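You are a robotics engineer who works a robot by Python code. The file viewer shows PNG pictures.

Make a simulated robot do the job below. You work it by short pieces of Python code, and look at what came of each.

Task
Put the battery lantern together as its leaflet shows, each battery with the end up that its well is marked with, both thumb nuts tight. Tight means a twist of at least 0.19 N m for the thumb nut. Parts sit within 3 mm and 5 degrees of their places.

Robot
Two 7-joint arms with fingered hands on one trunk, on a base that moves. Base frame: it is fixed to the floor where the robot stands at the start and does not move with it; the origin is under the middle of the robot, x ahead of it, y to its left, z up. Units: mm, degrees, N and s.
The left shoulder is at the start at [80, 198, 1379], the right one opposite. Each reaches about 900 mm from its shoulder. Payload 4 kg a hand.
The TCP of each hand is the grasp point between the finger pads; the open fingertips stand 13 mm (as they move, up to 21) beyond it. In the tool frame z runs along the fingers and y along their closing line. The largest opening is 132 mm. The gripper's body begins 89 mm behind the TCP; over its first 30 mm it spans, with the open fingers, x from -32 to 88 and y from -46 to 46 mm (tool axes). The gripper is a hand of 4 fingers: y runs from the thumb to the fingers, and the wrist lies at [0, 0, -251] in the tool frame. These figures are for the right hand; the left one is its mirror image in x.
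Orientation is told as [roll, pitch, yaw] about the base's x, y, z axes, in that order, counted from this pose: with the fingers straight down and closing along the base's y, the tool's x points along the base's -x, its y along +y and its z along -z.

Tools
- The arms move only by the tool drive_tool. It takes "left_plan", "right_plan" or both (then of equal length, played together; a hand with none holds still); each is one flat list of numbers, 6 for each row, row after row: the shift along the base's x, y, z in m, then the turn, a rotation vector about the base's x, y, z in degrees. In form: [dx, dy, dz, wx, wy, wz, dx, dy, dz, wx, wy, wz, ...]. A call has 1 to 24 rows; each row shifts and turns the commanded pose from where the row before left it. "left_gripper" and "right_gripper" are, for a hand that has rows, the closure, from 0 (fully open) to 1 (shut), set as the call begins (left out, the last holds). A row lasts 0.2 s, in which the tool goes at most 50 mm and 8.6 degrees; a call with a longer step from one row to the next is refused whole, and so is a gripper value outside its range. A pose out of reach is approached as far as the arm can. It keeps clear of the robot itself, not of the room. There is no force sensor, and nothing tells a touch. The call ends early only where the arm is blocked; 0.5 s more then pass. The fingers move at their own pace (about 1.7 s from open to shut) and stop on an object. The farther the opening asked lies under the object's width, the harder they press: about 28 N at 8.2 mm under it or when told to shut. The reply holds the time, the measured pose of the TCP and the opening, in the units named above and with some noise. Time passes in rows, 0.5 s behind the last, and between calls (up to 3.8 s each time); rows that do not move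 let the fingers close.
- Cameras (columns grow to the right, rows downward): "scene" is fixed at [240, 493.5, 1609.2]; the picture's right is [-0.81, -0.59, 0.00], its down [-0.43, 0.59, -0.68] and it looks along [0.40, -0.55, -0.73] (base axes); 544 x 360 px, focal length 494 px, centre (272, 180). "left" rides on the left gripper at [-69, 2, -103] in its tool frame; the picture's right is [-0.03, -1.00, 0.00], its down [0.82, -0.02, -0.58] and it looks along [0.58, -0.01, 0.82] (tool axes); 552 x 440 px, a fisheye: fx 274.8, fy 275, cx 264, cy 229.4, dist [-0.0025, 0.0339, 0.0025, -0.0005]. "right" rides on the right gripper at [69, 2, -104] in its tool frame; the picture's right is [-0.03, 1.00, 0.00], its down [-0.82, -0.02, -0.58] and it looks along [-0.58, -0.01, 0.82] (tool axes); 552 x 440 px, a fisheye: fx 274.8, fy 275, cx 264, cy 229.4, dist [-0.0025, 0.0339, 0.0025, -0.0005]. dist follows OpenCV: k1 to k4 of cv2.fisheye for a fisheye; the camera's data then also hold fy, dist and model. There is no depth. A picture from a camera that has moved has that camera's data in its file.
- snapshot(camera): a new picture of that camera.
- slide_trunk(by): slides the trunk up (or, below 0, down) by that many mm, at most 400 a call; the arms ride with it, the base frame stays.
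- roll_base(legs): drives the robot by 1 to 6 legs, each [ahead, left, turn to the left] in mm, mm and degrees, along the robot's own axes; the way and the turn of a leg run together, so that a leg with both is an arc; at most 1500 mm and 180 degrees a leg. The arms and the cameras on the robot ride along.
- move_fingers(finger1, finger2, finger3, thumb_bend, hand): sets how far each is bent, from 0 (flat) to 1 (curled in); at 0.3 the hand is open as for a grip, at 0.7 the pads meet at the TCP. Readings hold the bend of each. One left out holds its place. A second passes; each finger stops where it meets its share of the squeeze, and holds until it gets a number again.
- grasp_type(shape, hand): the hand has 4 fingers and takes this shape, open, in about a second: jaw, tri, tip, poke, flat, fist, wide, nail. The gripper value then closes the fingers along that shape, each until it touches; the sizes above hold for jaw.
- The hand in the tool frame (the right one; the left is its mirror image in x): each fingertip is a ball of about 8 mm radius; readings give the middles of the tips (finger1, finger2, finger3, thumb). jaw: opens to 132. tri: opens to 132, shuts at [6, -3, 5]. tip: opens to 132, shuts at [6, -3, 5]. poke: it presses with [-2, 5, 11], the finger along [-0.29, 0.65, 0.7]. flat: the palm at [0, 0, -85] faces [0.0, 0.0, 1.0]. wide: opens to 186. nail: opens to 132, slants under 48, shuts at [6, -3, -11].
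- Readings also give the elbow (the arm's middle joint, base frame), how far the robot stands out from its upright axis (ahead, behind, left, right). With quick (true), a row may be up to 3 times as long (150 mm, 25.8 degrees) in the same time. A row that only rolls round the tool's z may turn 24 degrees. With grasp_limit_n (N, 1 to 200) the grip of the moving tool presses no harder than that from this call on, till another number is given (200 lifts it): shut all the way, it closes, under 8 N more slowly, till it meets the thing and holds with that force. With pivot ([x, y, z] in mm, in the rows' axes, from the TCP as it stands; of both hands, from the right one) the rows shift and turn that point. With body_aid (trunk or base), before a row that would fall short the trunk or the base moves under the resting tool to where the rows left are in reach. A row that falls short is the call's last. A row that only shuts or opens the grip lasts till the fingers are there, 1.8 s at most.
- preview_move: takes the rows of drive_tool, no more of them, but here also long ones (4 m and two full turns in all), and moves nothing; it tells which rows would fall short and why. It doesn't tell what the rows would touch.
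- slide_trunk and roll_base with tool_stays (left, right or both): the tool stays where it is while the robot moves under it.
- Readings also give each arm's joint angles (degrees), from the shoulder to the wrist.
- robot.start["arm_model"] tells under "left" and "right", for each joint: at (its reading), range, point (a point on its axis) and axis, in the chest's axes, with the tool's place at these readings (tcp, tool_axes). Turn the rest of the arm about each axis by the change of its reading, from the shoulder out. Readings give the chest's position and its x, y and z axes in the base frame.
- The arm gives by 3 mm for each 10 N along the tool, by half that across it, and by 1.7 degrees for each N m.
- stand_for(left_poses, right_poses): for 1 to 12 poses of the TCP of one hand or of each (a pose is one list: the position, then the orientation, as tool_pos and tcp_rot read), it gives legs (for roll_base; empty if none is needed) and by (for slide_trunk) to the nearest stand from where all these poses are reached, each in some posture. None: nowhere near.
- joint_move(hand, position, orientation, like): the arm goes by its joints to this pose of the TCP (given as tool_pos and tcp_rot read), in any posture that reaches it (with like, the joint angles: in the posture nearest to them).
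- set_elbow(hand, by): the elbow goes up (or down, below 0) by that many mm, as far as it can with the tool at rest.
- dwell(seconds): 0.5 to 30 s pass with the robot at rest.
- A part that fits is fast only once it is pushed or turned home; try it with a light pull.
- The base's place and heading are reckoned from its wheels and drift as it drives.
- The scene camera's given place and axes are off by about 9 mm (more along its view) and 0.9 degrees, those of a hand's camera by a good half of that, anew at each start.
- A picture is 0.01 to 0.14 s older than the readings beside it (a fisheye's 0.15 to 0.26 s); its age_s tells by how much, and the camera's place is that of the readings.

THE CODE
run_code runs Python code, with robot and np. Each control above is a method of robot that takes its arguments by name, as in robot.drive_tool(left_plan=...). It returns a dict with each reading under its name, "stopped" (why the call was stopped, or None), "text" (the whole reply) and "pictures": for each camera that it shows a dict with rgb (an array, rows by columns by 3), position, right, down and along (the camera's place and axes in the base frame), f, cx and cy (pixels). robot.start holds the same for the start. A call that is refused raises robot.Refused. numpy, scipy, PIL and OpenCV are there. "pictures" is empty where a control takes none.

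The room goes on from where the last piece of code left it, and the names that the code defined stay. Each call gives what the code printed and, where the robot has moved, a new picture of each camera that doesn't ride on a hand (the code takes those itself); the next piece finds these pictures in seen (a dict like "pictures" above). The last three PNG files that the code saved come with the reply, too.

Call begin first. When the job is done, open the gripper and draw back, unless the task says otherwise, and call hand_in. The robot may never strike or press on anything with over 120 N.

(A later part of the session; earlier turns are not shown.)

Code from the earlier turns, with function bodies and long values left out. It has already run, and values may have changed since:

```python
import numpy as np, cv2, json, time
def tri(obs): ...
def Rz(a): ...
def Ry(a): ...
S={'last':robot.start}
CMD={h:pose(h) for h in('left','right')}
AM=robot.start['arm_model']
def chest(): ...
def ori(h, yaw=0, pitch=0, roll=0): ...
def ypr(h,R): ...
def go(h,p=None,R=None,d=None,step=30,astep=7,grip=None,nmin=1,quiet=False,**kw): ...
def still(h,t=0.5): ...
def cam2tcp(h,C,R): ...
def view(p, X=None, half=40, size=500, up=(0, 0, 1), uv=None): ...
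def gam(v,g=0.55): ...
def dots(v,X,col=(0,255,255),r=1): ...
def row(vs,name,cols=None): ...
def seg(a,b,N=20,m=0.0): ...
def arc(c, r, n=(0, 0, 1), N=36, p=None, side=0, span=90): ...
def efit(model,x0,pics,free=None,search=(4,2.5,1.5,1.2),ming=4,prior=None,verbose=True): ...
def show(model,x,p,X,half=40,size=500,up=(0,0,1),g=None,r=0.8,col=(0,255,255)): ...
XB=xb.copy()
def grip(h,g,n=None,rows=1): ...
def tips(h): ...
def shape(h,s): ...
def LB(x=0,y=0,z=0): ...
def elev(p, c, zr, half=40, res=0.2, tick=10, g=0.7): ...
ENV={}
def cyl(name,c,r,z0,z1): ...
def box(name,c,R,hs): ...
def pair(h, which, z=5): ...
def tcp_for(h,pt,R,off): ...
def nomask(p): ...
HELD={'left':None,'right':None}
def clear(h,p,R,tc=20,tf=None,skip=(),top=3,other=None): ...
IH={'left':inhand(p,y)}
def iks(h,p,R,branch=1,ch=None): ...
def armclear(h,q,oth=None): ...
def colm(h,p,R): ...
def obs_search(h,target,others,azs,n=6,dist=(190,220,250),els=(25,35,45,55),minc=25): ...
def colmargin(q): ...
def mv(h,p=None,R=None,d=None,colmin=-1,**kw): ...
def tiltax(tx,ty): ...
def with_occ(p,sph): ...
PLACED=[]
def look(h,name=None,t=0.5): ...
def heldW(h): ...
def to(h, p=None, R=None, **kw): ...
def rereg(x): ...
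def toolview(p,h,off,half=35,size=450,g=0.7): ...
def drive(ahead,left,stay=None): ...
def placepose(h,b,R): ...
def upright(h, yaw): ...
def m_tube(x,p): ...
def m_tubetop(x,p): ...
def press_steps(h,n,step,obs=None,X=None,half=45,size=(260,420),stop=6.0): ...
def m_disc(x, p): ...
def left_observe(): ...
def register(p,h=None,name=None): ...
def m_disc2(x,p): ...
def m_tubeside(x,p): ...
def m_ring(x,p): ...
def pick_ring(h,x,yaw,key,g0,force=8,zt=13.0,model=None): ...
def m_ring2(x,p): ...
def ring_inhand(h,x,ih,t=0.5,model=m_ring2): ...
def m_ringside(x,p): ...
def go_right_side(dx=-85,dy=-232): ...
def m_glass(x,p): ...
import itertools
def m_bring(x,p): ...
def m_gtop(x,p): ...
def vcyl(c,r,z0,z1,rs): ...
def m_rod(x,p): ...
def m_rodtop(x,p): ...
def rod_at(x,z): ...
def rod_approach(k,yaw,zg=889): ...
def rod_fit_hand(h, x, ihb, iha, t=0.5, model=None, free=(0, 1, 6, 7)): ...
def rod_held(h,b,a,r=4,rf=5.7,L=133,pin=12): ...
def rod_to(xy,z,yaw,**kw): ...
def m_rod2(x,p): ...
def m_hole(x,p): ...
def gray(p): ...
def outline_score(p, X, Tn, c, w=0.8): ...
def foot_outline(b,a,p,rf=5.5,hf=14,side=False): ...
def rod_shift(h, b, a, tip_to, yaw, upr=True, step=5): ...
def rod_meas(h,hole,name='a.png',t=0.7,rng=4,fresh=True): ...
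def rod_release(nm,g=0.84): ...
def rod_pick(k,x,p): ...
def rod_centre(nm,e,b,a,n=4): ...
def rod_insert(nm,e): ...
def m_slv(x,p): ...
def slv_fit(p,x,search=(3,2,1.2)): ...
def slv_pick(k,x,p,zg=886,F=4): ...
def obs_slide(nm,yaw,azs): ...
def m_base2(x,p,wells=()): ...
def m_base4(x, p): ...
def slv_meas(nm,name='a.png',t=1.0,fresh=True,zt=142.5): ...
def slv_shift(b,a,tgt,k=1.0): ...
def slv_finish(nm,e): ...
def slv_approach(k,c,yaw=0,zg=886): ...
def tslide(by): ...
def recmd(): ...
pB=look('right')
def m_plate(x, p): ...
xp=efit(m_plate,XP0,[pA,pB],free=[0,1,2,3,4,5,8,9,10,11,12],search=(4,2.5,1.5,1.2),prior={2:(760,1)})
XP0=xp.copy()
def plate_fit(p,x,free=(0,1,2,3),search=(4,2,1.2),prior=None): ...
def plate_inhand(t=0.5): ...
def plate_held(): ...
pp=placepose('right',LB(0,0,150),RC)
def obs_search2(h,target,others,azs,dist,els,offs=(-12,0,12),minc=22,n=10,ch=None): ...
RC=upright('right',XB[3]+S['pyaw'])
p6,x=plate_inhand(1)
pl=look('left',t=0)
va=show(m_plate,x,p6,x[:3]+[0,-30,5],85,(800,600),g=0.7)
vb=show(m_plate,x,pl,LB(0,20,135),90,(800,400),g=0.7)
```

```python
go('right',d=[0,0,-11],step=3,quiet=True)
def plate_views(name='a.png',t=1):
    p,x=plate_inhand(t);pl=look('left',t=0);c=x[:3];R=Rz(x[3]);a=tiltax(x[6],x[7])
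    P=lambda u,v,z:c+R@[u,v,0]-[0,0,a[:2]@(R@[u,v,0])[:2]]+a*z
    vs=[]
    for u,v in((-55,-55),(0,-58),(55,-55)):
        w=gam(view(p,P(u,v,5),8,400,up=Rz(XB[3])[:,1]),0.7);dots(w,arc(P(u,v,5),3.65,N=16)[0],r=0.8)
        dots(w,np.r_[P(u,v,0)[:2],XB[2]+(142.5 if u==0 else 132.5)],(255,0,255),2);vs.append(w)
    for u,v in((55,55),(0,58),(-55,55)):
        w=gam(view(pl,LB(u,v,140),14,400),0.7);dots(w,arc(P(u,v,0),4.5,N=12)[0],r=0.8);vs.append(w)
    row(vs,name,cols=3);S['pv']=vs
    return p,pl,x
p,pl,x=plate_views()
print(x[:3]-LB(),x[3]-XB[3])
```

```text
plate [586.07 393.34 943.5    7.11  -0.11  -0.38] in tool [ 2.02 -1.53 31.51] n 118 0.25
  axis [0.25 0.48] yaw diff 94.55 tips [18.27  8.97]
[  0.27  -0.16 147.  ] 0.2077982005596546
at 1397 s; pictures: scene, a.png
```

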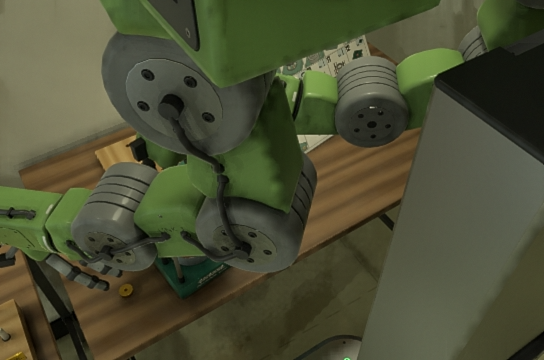

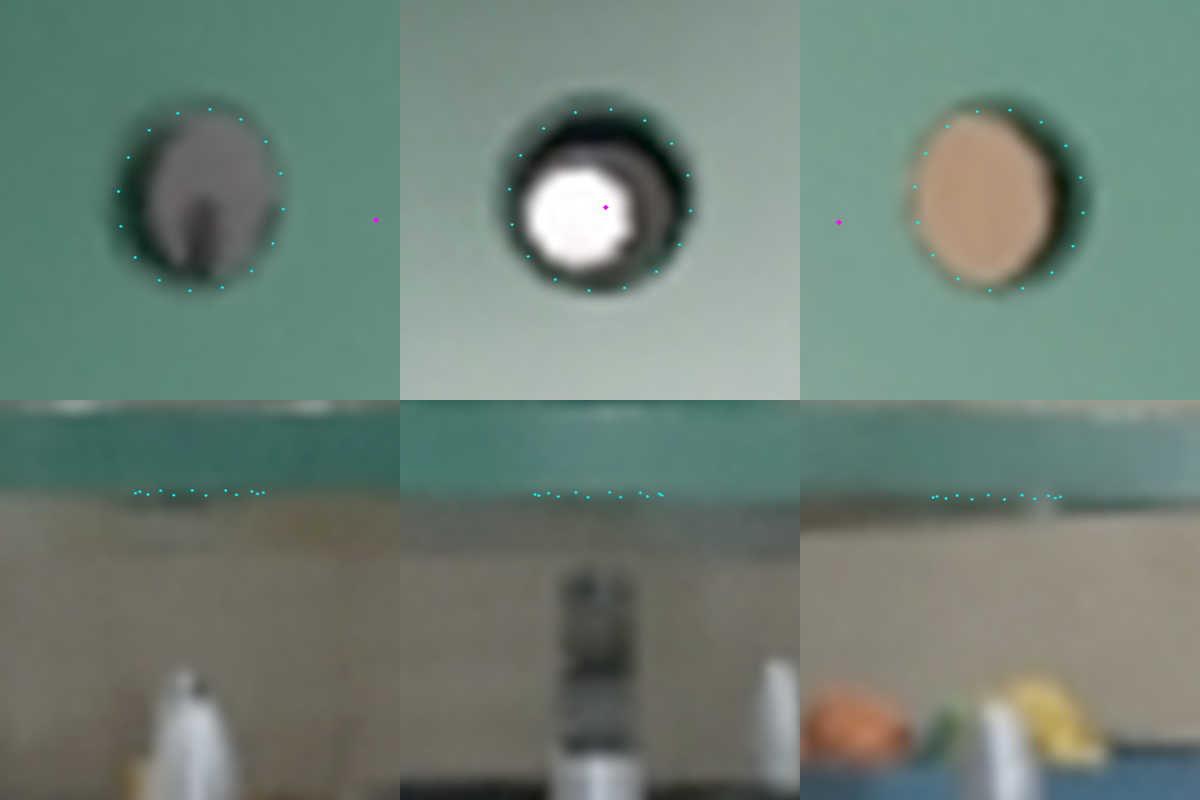

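```python
def plate_adj(dx,dy,dz_,dyaw):
    c=CMD['right'][0]+CMD['right'][1]@IH['right'][0];A=Rz(dyaw)
    go('right',c+Rz(XB[3])@[dx,dy,dz_]+A@(CMD['right'][0]-c),A@CMD['right'][1],step=1,astep=0.5,quiet=True)
mv('left',d=[0,0,-22],quiet=True)
plate_adj(-0.3,-0.35,0,-0.6)
p,pl,x=plate_views()
print(x[:3]-LB(),x[3]-XB[3])
```

```text
plate [585.6  393.02 943.21   6.65   0.13  -0.4 ] in tool [ 1.85 -1.6  31.69] n 110 0.26
  axis [0.32 0.45] yaw diff 94.51 tips [18.27  8.97]
[ -0.2   -0.48 146.71] -0.2510842332886085
at 1399 s; pictures: scene, a.png
```

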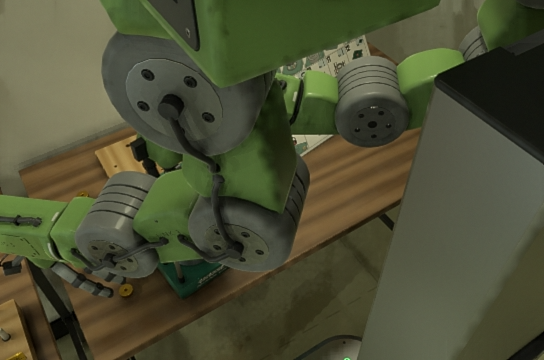

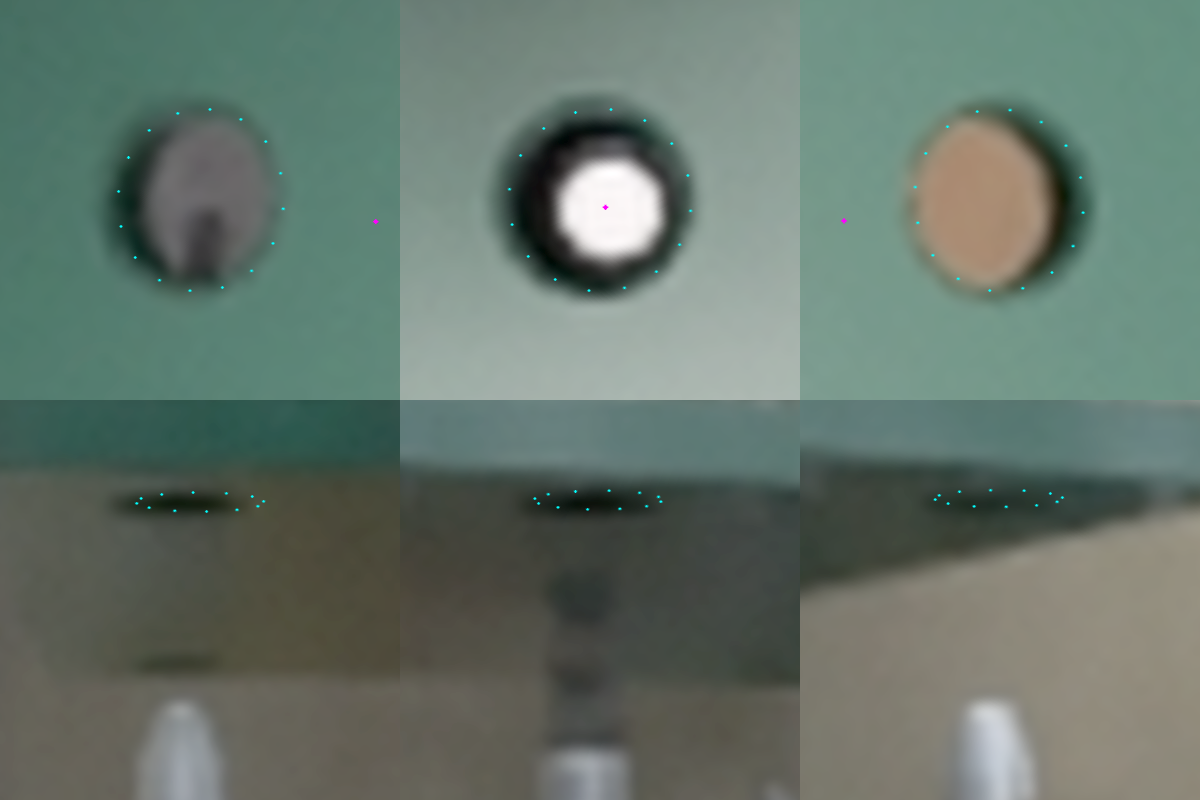

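```python
plate_adj(0.35,0,-2,0)
ims=press_steps('right',4,2.0,X=LB(0,50,135),half=80,size=(640,150),stop=2.5)
row(ims,'b.png',cols=2)
p,pl,x=plate_views(t=0.5)
print(x[:3]-LB(),x[3]-XB[3])
```

```text
0 cmd z 970.5 give -0.9 tips z [3.6 2.6 2.9 3.9]
1 cmd z 968.5 give -1.1 tips z [3.6 2.6 2.9 3.9]
2 cmd z 966.5 give 0.3 tips z [3.6 2.6 2.9 3.9]
3 cmd z 964.5 give -0.9 tips z [3.6 2.6 2.9 3.9]
plate [585.11 394.16 933.15   6.62   0.29  -1.42] in tool [ 1.36 -1.54 31.24] n 109 0.25
  axis [1.34 0.49] yaw diff 94.54 tips [18.27  8.97]
[ -0.69   0.66 136.65] -0.27952082770233133
at 1406 s; pictures: scene, b.png, a.png
```

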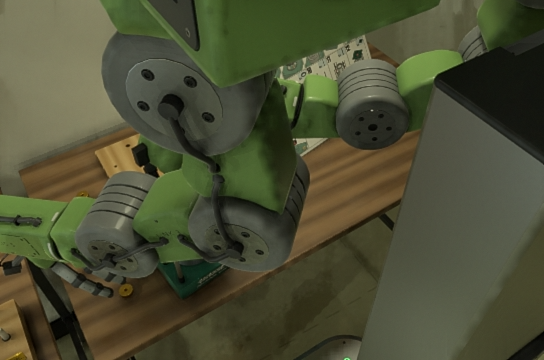

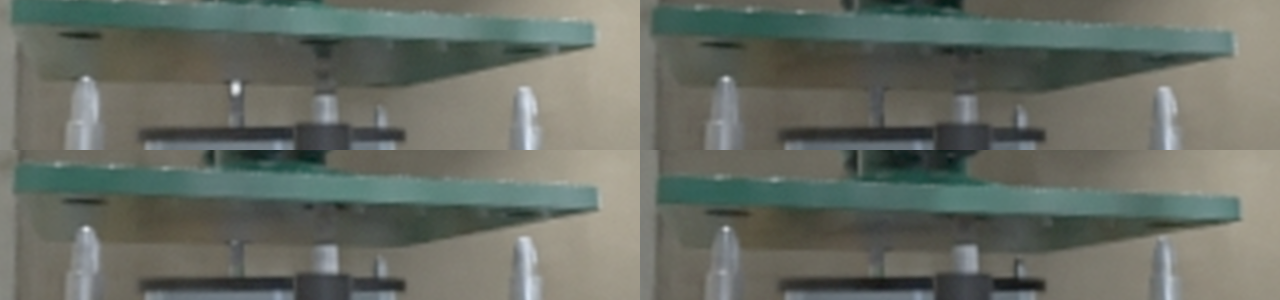

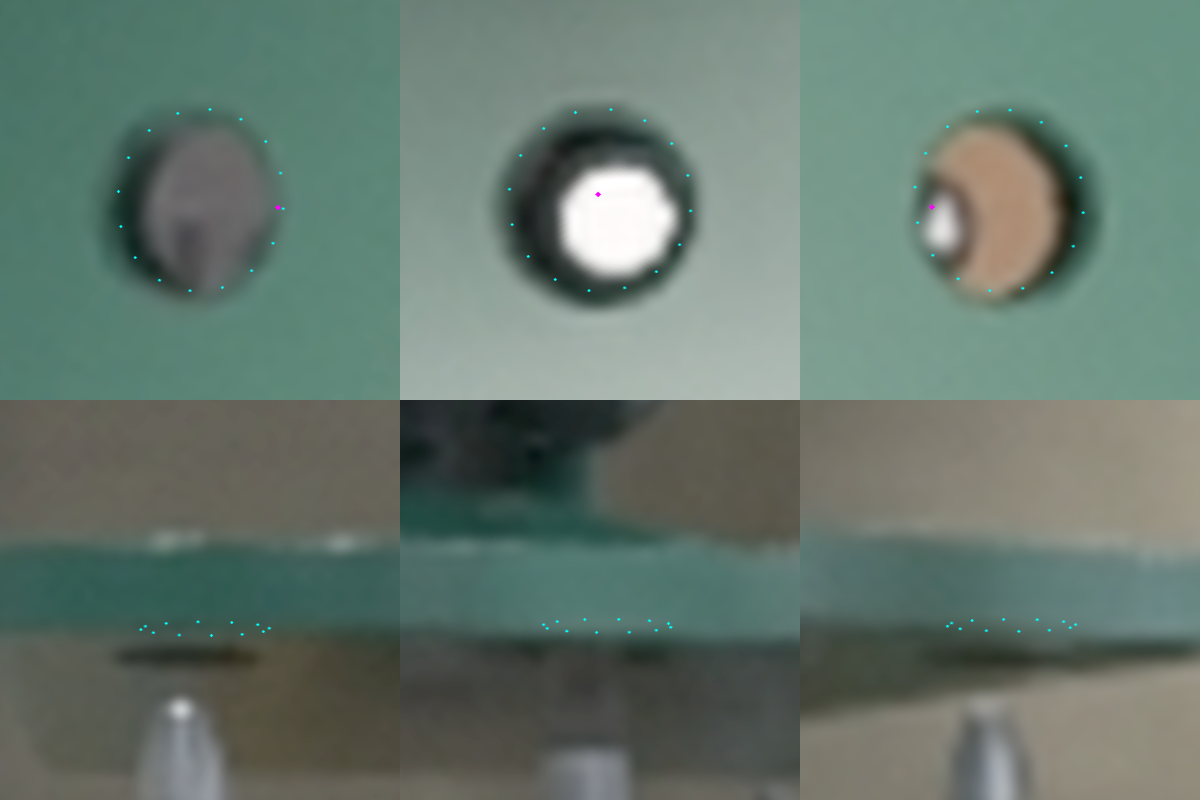

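```python
plate_adj(0.4,-0.3,-1.5,0)
ims=press_steps('right',7,2.0,X=LB(0,50,130),half=80,size=(640,150),stop=2.5)
row(ims,'b.png',cols=2)
p,x=plate_inhand(0.5);print(x[:3]-LB(),x[3]-XB[3])
row([show(m_plate,x,p,x[:3]+[0,-30,5],85,(800,600),g=0.7)],'a.png')
```

```text
0 cmd z 961.0 give 0.3 tips z [3.6 2.6 2.9 3.9]
1 cmd z 959.0 give -0.9 tips z [3.6 2.6 2.9 3.9]
2 cmd z 957.0 give -0.9 tips z [3.6 2.6 2.9 3.9]
3 cmd z 955.0 give -0.5 tips z [3.6 2.6 2.9 3.9]
4 cmd z 953.0 give -0.1 tips z [3.6 2.6 2.9 3.9]
5 cmd z 951.0 give -0.2 tips z [3.6 2.6 2.9 3.9]
6 cmd z 949.0 give 1.7 tips z [3.6 2.6 2.9 3.9]
plate [586.44 393.49 917.66   6.83   0.05  -0.16] in tool [ 2.   -1.37 31.55] n 116 0.28
  axis [0.06 0.38] yaw diff 94.53 tips [18.27  8.97]
[  0.64  -0.01 121.16] -0.06711415186010061
at 1416 s; pictures: scene, b.png, a.png
```

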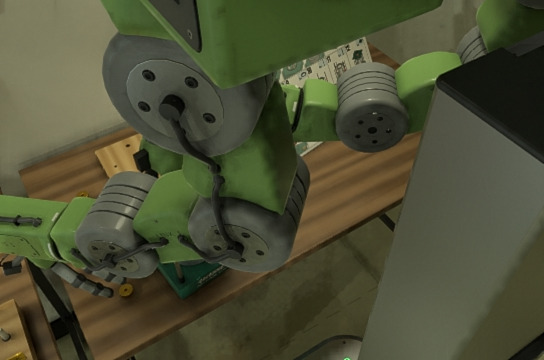

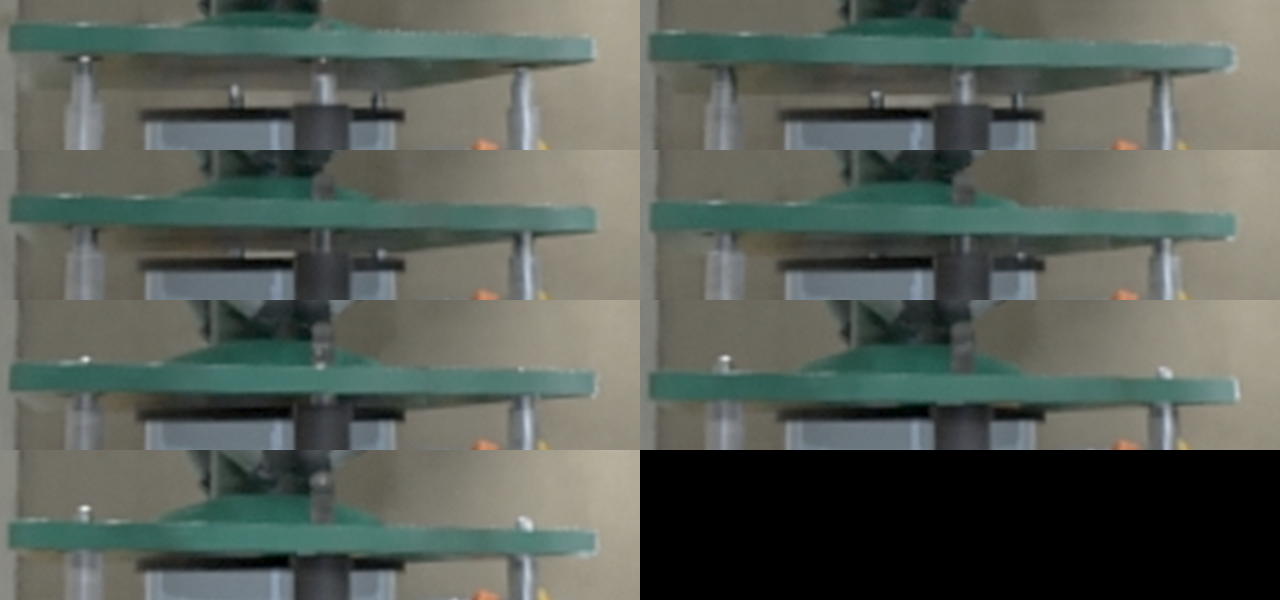

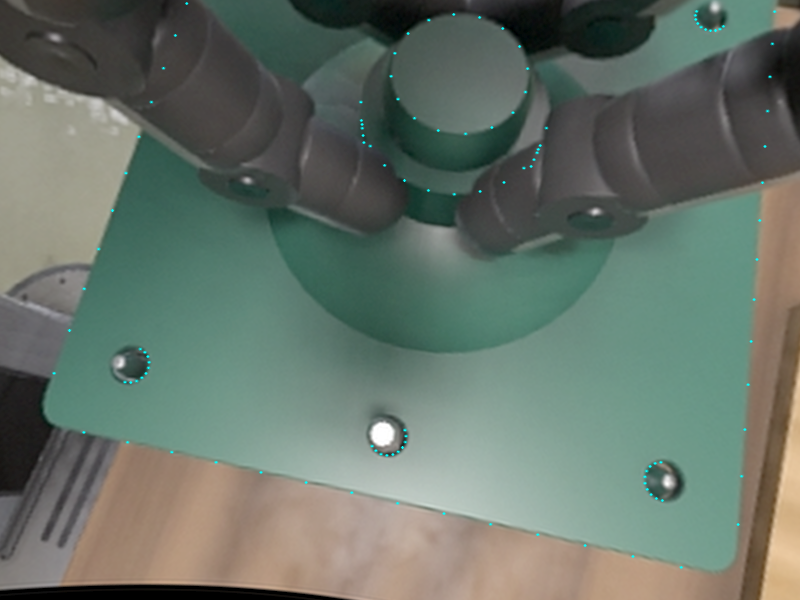

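```python
go('right',d=[0,0,0.8],step=1,quiet=True)
grip('right',0.62);still('right');HELD['right']=None;print(tips('right').tolist())
box('L_plate',LB(0,0,125.5),Rz(XB[3]),[70,70,3]);cyl('L_knob',XB,17,920,963);cyl('L_dome',XB,30,920,934)
mv('right',d=[0,0,50],step=8,skip=['L_knob','L_dome'],quiet=True)
pr=look('right');pl=look('left',t=0)
x=xp.copy();x[:3]=LB(0,0,122.5);x[3]=XB[3];XP0[:]=x;x[4]=5.5;x=plate_fit(pr,x,free=(0,1,2,3,6,7));print(x[:3]-LB())
row([show(m_plate,x,pr,x[:3],95,(700,600),g=0.7),gam(view(pl,LB(0,0,75),110,(700,600)),0.7)],'a.png')
row([gam(view(pl,LB(0,50,130),75,(1200,400)),0.7)],'b.png')
```

```text
[[17.4, 33.0, 6.3], [-18.2, 33.4, 5.6], [-17.6, -33.0, 4.9], [18.0, -32.9, 4.4]]
plate [586.93 393.47 918.83   6.66  -0.03  -0.07] in tool [ 0.84 -1.19 80.51] n 138 0.27
[  1.13  -0.03 122.33]
at 1420 s; pictures: scene, a.png, b.png
```

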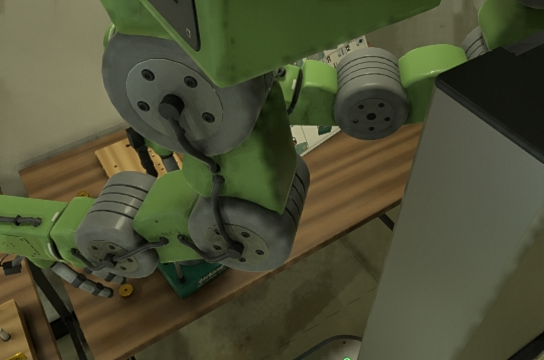

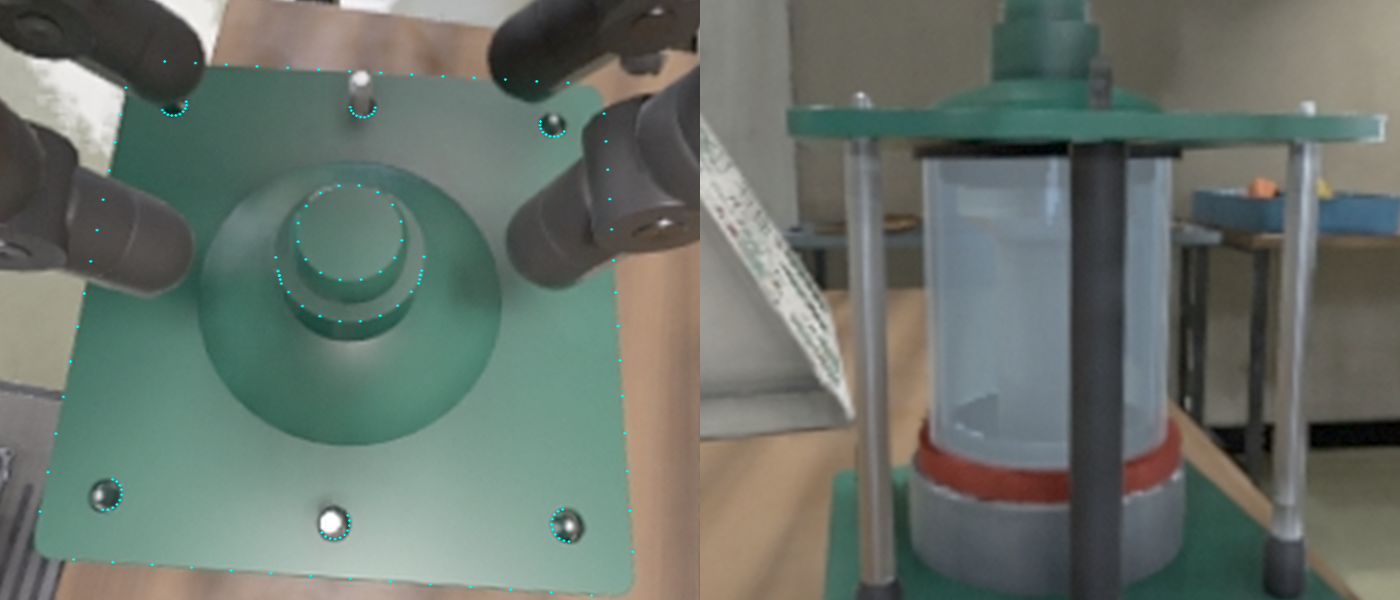

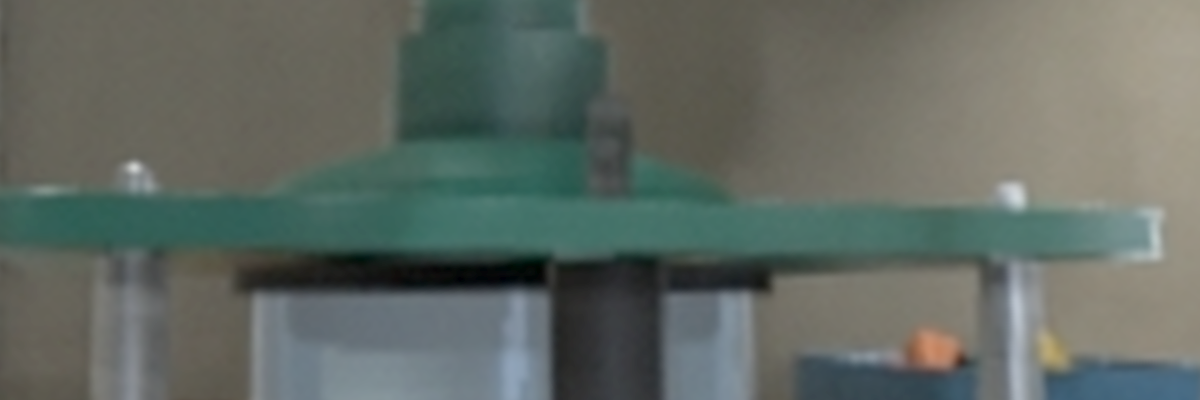

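```python
mv('right',[600,250,1010],[40,0],quiet=True)
ims=[]
for s in('tri','tip'):
    shape('right',s)
    for g in(0.5,0.7,0.8,0.9,1.0):
        grip('right',g,5);print(s,g,tips('right').round(1).tolist(),S['last']['right_opening'])
        if g in(0.8,1.0): ims.append(toolview(look('right'),'right',[0,0,0],half=60,size=400))
row(ims,'a.png',cols=4)
shape('right','jaw')
```

```text
tri 0.5 [[17.2, 40.2, 5.6], [-18.1, 40.4, 6.3], [-17.9, -39.9, 6.7], [18.4, -40.8, 6.3]] 65.7
tri 0.7 [[18.3, 26.5, 4.8], [-17.8, 27.3, 5.1], [-17.9, -27.1, 5.2], [17.9, -28.5, 5.0]] 38.9
tri 0.8 [[17.6, 21.0, 5.3], [-17.6, 21.0, 5.1], [-17.7, -20.8, 4.9], [17.9, -20.7, 5.5]] 25.4
tri 0.9 [[18.5, 14.6, 4.9], [-17.9, 14.3, 5.5], [-18.1, -13.8, 4.9], [17.4, -14.0, 5.2]] 12.8
tri 1.0 [[18.3, 5.6, 5.1], [-17.8, 6.1, 4.2], [-18.5, -5.8, 5.1], [18.0, -5.6, 5.0]] 0.0
tip 0.5 [[18.2, 37.8, 5.1], [-17.8, 37.7, 5.2], [-17.9, -37.5, 4.7], [19.7, -40.7, 5.0]] 62.2
tip 0.7 [[17.8, 27.2, 5.3], [-17.9, 28.3, 5.2], [-18.1, -28.1, 5.3], [18.8, -27.9, 5.1]] 41.0
tip 0.8 [[17.6, 20.7, 4.6], [-18.3, 20.4, 4.9], [-17.5, -21.3, 5.3], [18.7, -21.1, 5.2]] 24.6
tip 0.9 [[17.8, 13.8, 5.0], [-17.7, 13.8, 4.7], [-17.5, -13.5, 4.9], [19.0, -14.0, 4.3]] 11.7
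tip 1.0 [[18.3, 6.8, 4.6], [-17.7, 6.7, 5.3], [-18.2, -6.2, 5.3], [18.9, -4.8, 4.9]] 0.0
at 1441 s; pictures: scene, a.png
```

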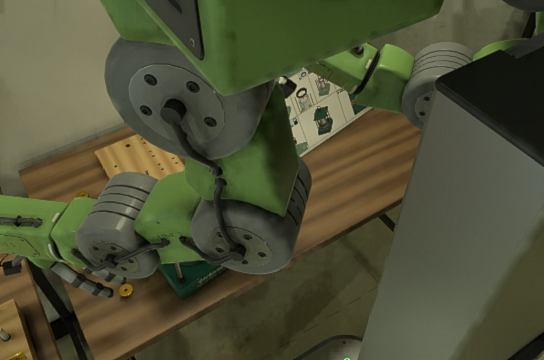

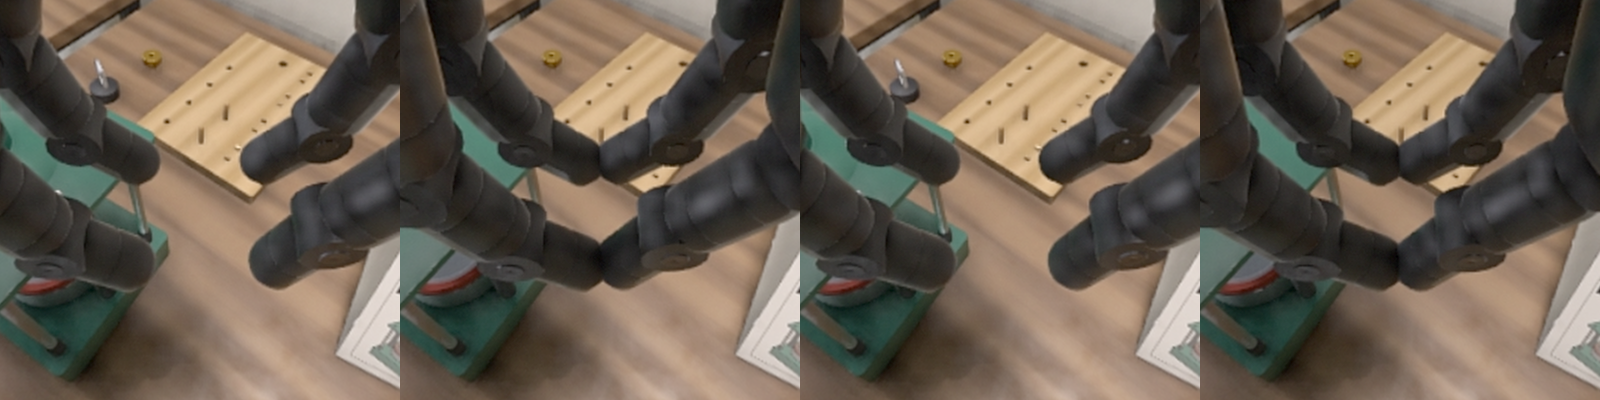

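```python
def okpose(h,p,R,ch):
    q,m=iks(h,np.array(p,float),R,-1,np.array(ch,float));rg=np.array(AM[h]['range'])
    if not len(q): return None
    mm=np.minimum(q-rg[:,0],rg[:,1]-q).min(1);q=q[mm>0]
    return (round(float(mm.max())),round(float(colmargin(q).min()))) if len(q) else None
for ch in([200,272,1380],[170,272,1380],[170,272,1330],[140,272,1350],[245,272,1310],[280,272,1310]):
    o=[]
    for c,z,yaw in(((580,535),772,-90),((580,535),772,-45),((580,535),860,-45),((580,520),975,-45),((853,536),772,0),((853,536),772,-60),((775,543),772,0),(LB(0,58,0),937,52),(LB(0,58,0),937,97),(LB(0,58,0),937,142),(LB(0,-58,0),937,-38),(LB(0,-58,0),937,-128)):
        R=ori('left',yaw);o.append(okpose('left',tcp_for('left',[c[0],c[1],z],R,pair('left','cam')),R,ch))
    print(ch,o)
```

```text
[200, 272, 1380] [(21, 3), (49, 7), (36, -5), (14, -2), None, None, (32, 82), (23, 5), (23, 4), (21, 4), (23, 41), (23, 32)]
[170, 272, 1380] [(22, 12), (52, 15), (39, 8), (14, 10), None, None, None, (23, 10), (23, 5), (23, 6), (26, 45), (23, 43)]
[170, 272, 1330] [(29, 7), (45, 10), (29, 7), (2, 12), None, None, (32, 82), (12, 16), (11, 6), (11, 6), (14, 47), (14, 43)]
[140, 272, 1350] [(26, 17), (52, 21), (34, 14), (9, 18), None, None, None, (19, 21), (18, 18), (17, 17), (23, 60), (19, 48)]
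[245, 272, 1310] [(30, -8), (35, -8), (21, -8), None, (35, 83), (38, 85), (49, 81), (6, 4), (5, 2), (3, 4), (7, 32), (6, 34)]
[280, 272, 1310] [(27, -10), (34, -10), (19, -11), None, (42, 83), (45, 84), (48, 80), (2, 3), (2, 3), (0, 4), (6, 34), (6, 36)]
at 1441 s; pictures: none, as the robot has not moved
```

```python
mv('left',[640,570,920],[-99,38],quiet=True);mv('left',[700,560,975],[-90,20],quiet=True);mv('left',[740,500,1000],[-60,5],quiet=True)
mv('right',[620,170,1000],[30,10],quiet=True)
drive(-76,48)
mv('right',[540,250,900],[55,35],quiet=True)
m_base2_old=m_base2
def register(p,h=None,name=None):
    sph=PLACED+([heldW(h)] if h and HELD[h] is not None else []);pp=with_occ(p,np.vstack(sph));bestx=None
    for dx,dy in((0,0),(5,0),(-5,0),(0,5),(0,-5)):
        x=efit(m_base4,XB+np.r_[dx,dy,[0]*8],[pp],free=[0,1,3],search=(6,4,2,1.2),verbose=False,prior={3:(XB[3],0.5)})
        o=S['fit']['obs'][0];sc=(o[2]*(abs(S['fit']['e'][0])<0.6)).sum()
        if bestx is None or sc>bestx[0]: bestx=(sc,x)
    x=bestx[1];print('seen',x[:4],'score',round(bestx[0]))
    if name: row([show(m_base4,x,p,LB(0,0,40),110,450,g=0.7)],name)
    x=x.copy();x[3]=XB[3]+0.5*(x[3]-XB[3]);rereg(x)
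g_=np.linspace(-64,64,13);PLACED.append(np.array([[*LB(u,v,125.5),7] for u in g_ for v in g_]))
register(look('right'),'right','b.png');print(chest()[0])
mv('left',[640,590,900],[-70,15],quiet=True);pA=look('left')
mv('left',[593,522,850],[-45,0],quiet=True);pB=look('left')
row([gam(view(pA,[580,535,767],25,500),0.8),gam(view(pB,[580,535,767],25,500),0.8)],'a.png')
```

```text
chest [ 165.56  270.63 1384.1 ] []
seen [585.89 392.79 796.5    6.9 ] score 81
[ 164.73  271.03 1385.1 ]
Traceback (most recent call last):
  File "code243", line 18, in <module>
    mv('left',[593,522,850],[-45,0],quiet=True);pB=look('left')
    ~~^^^^^^^^^^^^^^^^^^^^^^^^^^^^^^^^^^^^^^^^^
  File "code72", line 13, in mv
    return _mv2(h,p1,Rb,**kw)
  File "code59", line 15, in mv
    r=_mv(h,p1,Rb,**kw)
  File "code37", line 8, in mv
    if c[0]<minc: raise RuntimeError('clearance %s'%(c,))
                  ^^^^^^^^^^^^^^^^^^^^^^^^^^^^^^^^^^^^^^^
RuntimeError: clearance (-2.0, 'L_plate', 'farfing', np.float64(1.0))
at 1454 s; pictures: scene, b.png
```

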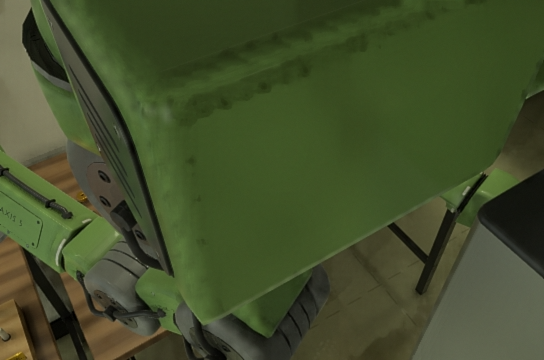

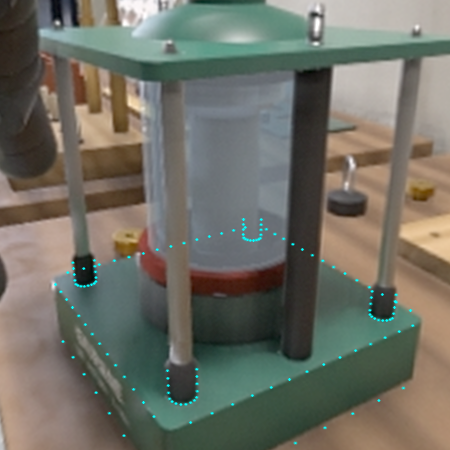

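```python
grip('left',0.76)
for yaw in(-83,-60,-40,-20,7,30):
    R=ori('left',yaw);o=[]
    for z in(774,810,850,900):
        pp=tcp_for('left',[580,535,z-5],R,pair('left','cam'));o.append((clear('left',pp,R,tc=24,top=1,skip=['nut1','table'])[0],okpose('left',pp,R,chest()[0])))
    print(yaw,o)
pA=look('left');pr=look('right',t=0)
row([gam(view(pA,[580,535,767],25,500),0.8),gam(view(pr,[580,535,767],25,500),0.8)],'a.png')
```

```text
-83 [((8.7, 'L_plate', 'block'), (27, 16)), ((1.2, 'L_plate', 'block'), (32, 11)), ((21.3, 'tieL', 'block'), (36, 8)), ((25.8, 'L_plate', 'farfing'), (34, 5))]
-60 [((11.9, 'L_plate', 'block'), (49, 17)), ((6.0, 'L_plate', 'block'), (49, 13)), ((12.4, 'L_plate', 'farfing'), (43, 10)), ((11.7, 'L_plate', 'farfing'), (34, 8))]
-40 [((6.0, 'L_slvL', 'farfing'), (53, 18)), ((6.0, 'L_slvL', 'farfing'), (49, 14)), ((6.0, 'L_slvL', 'farfing'), (43, 10)), ((5.9, 'L_plate', 'farfing'), (34, 9))]
-20 [((7.5, 'base', 'farfing'), (54, 18)), ((10.0, 'L_plate', 'body'), (49, 14)), ((8.8, 'L_plate', 'farfing'), (43, 10)), ((6.6, 'L_plate', 'farfing'), (34, 8))]
7 [((18.4, 'base', 'camfing'), (55, 18)), ((18.7, 'L_slvL', 'camfing'), (49, 13)), ((18.7, 'L_slvL', 'camfing'), (43, 10)), ((17.6, 'L_plate', 'camfing'), (34, 7))]
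30 [((21.8, 'base', 'camfing'), (54, 16)), ((25.6, 'L_plate', 'body'), (49, 12)), ((22.8, 'L_plate', 'camfing'), (43, 8)), ((21.1, 'L_plate', 'camfing'), (34, 6))]
at 1458 s; pictures: scene, a.png
```

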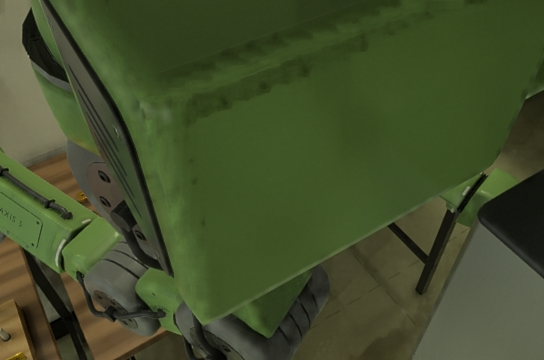

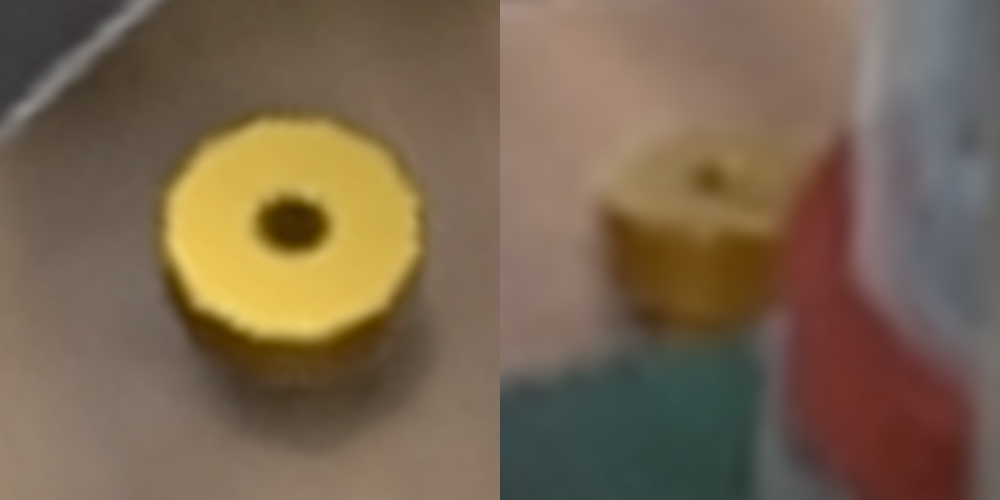

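```python
mv('left',[640,580,900],[25,0],quiet=True)
R=ori('left',25);off=pair('left','cam')
mv('left',[665,585,830],[25,8],quiet=True);pC=look('left')
to('left',tcp_for('left',[580,535,830],R,off),R,quiet=True);pB=look('left')
to('left',tcp_for('left',[580,535,800],R,off),R,quiet=True);pD=look('left')
vs=[gam(view(p_,[580,535,770],22,400),0.8) for p_ in(pA,pC,pB,pD)];row(vs,'a.png')
```

```text
at 1466 s; pictures: scene, a.png
```

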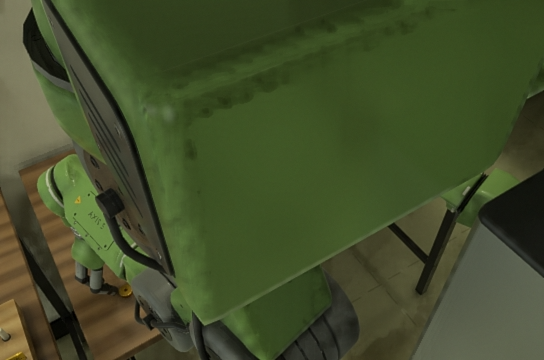

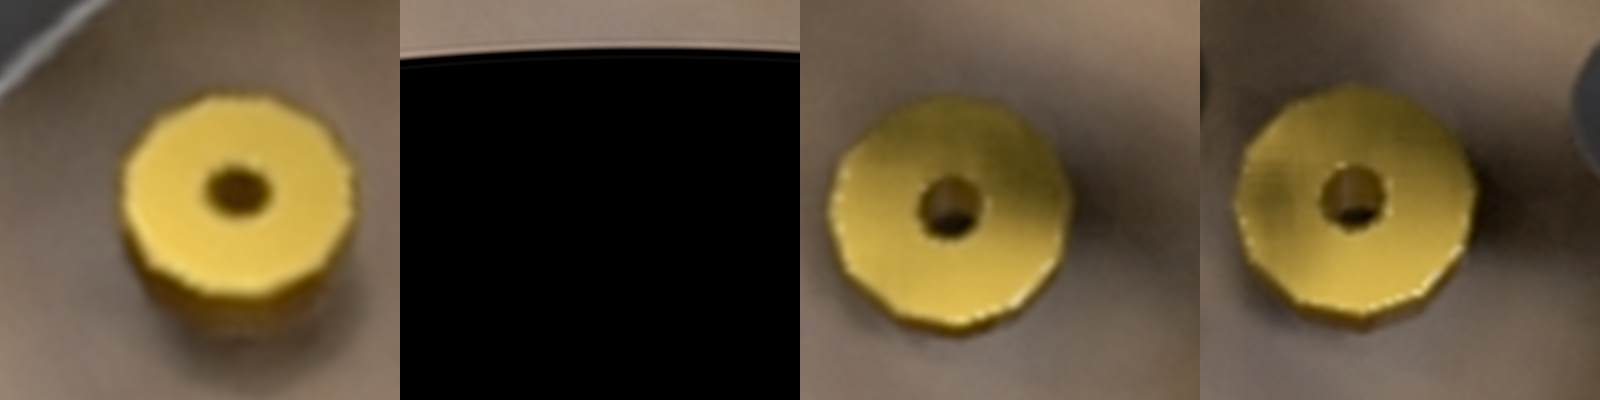

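```python
def m_nut(x,p):
    # x: centre of the top face, phase (direction of a flat's normal), half across flats, hole radius, tilts
    c=np.array(x[:3]);a=tiltax(x[6],x[7]);L=[arc(c,x[5],a,14)];ex=np.array([1.,0,0]);ex=ex-a*(ex@a);ey=np.cross(a,ex)
    for k in range(12):
        t=np.radians(x[3]+30*k);n=np.cos(t)*ex+np.sin(t)*ey;w=np.cross(a,n);L.append(seg(c+x[4]*n-2.3*w,c+x[4]*n+2.3*w,4))
    return L
vs=[view(p_,[580,535,770],22,400) for p_ in(pA,pB,pD)]
c,r=tri([(vs[0],238,190),(vs[1],151,207),(vs[2],155,198)]);print(c,r)
xn=efit(m_nut,np.r_[c,25+15,12.5,3.5,0,0],[pA,pB,pD],free=[0,1,2,3,4,5],search=(3,2,1.2))
row([show(m_nut,xn,p_,xn[:3],22,450,g=0.8) for p_ in(pA,pB,pD)],'a.png')
row([elev(pA,xn[:3],(745,790),half=22,res=0.1,tick=5),elev(pr,xn[:3],(745,790),half=22,res=0.1,tick=5)],'b.png')
for p_ in(pA,pr):
    d=p_['position']-xn[:3];print(np.degrees(np.arctan2(d[2],np.hypot(*d[:2]))))
```

```text
[576.13 538.35 775.52] [0.3530049728288132, 0.608973698518512, 0.2813049174100817]
fit [576.6  538.51 775.5   46.33  12.26   3.4    0.     0.  ] | sd [0.05 0.04 0.1  0.96 0.03 0.06] | med [0.17, 0.67, 0.19] n [62, 56, 62]
56.68411052771202
23.556345168613486
at 1466 s; pictures: a.png, b.png
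```

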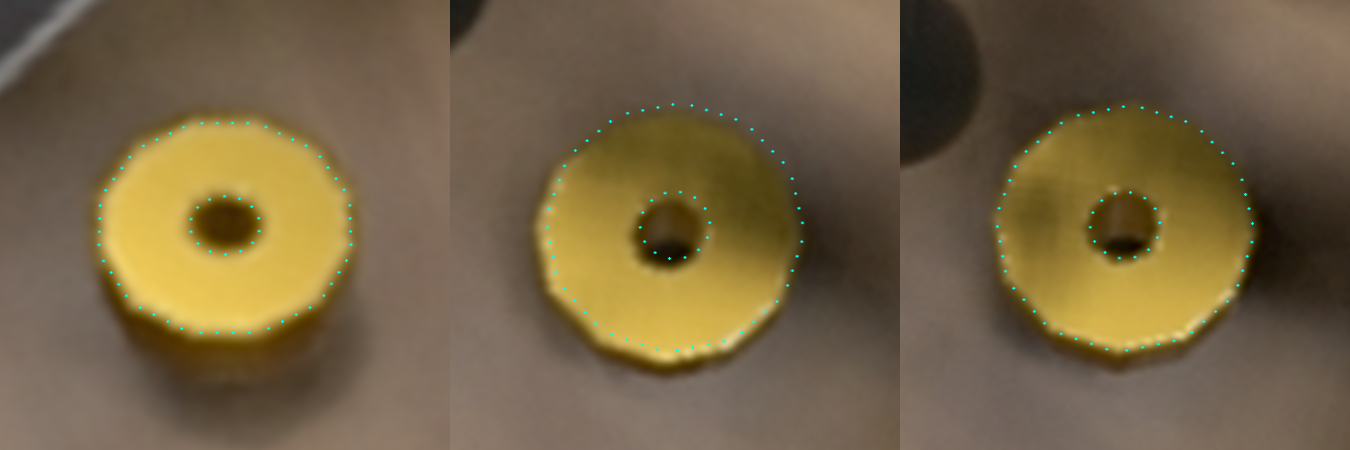

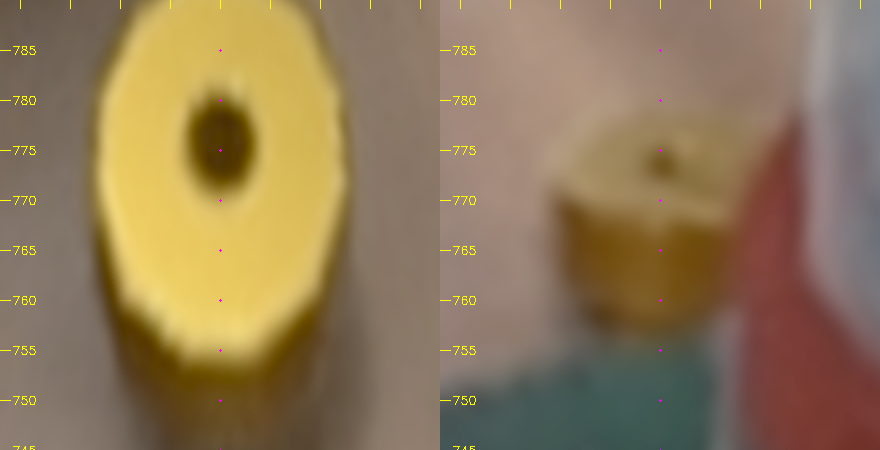

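```python
def nut_fit(p,x,free=(0,1,3),search=(3,2,1.2),prior=None):
    return efit(m_nut,x,[nomask(p)],free=list(free),search=search,prior=prior,verbose=False)
def nut_pick(key,x,yaw):
    R=ori('left',yaw);off=pair('left','cam')+[-0.4,0,0];x=x.copy();x[4]=12.5;x[5]=3.5
    for z in(790,771.3):
        to('left',tcp_for('left',[x[0],x[1],z],R,off),R,quiet=True,step=6,skip=[key,'table'],minc=3)
        p=look('left');x=nut_fit(p,x,free=(0,1,2,3),prior={2:(775,0.5)});t,Rt=p['tcp'];print(x[:4],Rt.T@(x[:3]-t)-off)
    for it in range(3):
        d=Rt.T@(x[:3]-t)-off
        if abs(d[0])<0.5 and abs(d[1])<0.8: break
        go('left',d=(Rt@d)*[0.8,0.8,0],step=2,quiet=True)
        p=look('left');x=nut_fit(p,x,free=(0,1,2,3),prior={2:(775,0.5)});t,Rt=p['tcp'];print(x[:4],Rt.T@(x[:3]-t)-off)
    v0=show(m_nut,x,p,x[:3],28,450,g=0.8);ih=Rt.T@(x[:3]-t)
    grip('left',1,6);still('left');print(tips('left').tolist());vs=[v0]
    go('left',d=[0,0,15],step=4,quiet=True)
    for tt in(0.5,3):
        p=look('left',t=tt);t,Rt=p['tcp'];x1=x.copy();x1[:3]=t+Rt@ih;x1=nut_fit(p,x1,free=(0,1,2,3,6,7),prior={2:(x1[2],0.4),6:(0,2),7:(0,2)});print('in hand',Rt.T@(x1[:3]-t),x1[[3,6,7]]);vs.append(show(m_nut,x1,p,x1[:3],28,450,g=0.8))
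    row(vs,'a.png');del ENV[key]
    IH['left']=(Rt.T@(x1[:3]-t)+[0,0,15],np.array([0,0,-1.]));HELD['left']=np.array([[*(IH['left'][0]-[0,0,7.5]),7.5]]);S['nyaw']=x1[3]-ypr('left',Rt)[0]
    return x1
cyl('nut1',xn,13,760,775)
xn[3]=42;xn1=nut_pick('nut1',xn,12)
```

```text
[576.81 538.61 775.12  45.82] [-0.31  0.4  14.86]
[576.75 539.24 775.63  46.36] [ 0.02 -0.51 -4.14]
[[-17.6, 18.1, 5.2], [18.4, 6.1, 4.0], [18.2, -6.0, 3.7], [-17.9, -19.0, 5.4]]
in hand [-17.96  -0.67   1.22] [44.74  0.05  2.32]
in hand [-17.85  -0.69   1.48] [45.1   0.06  2.04]
at 1475 s; pictures: scene, a.png
```

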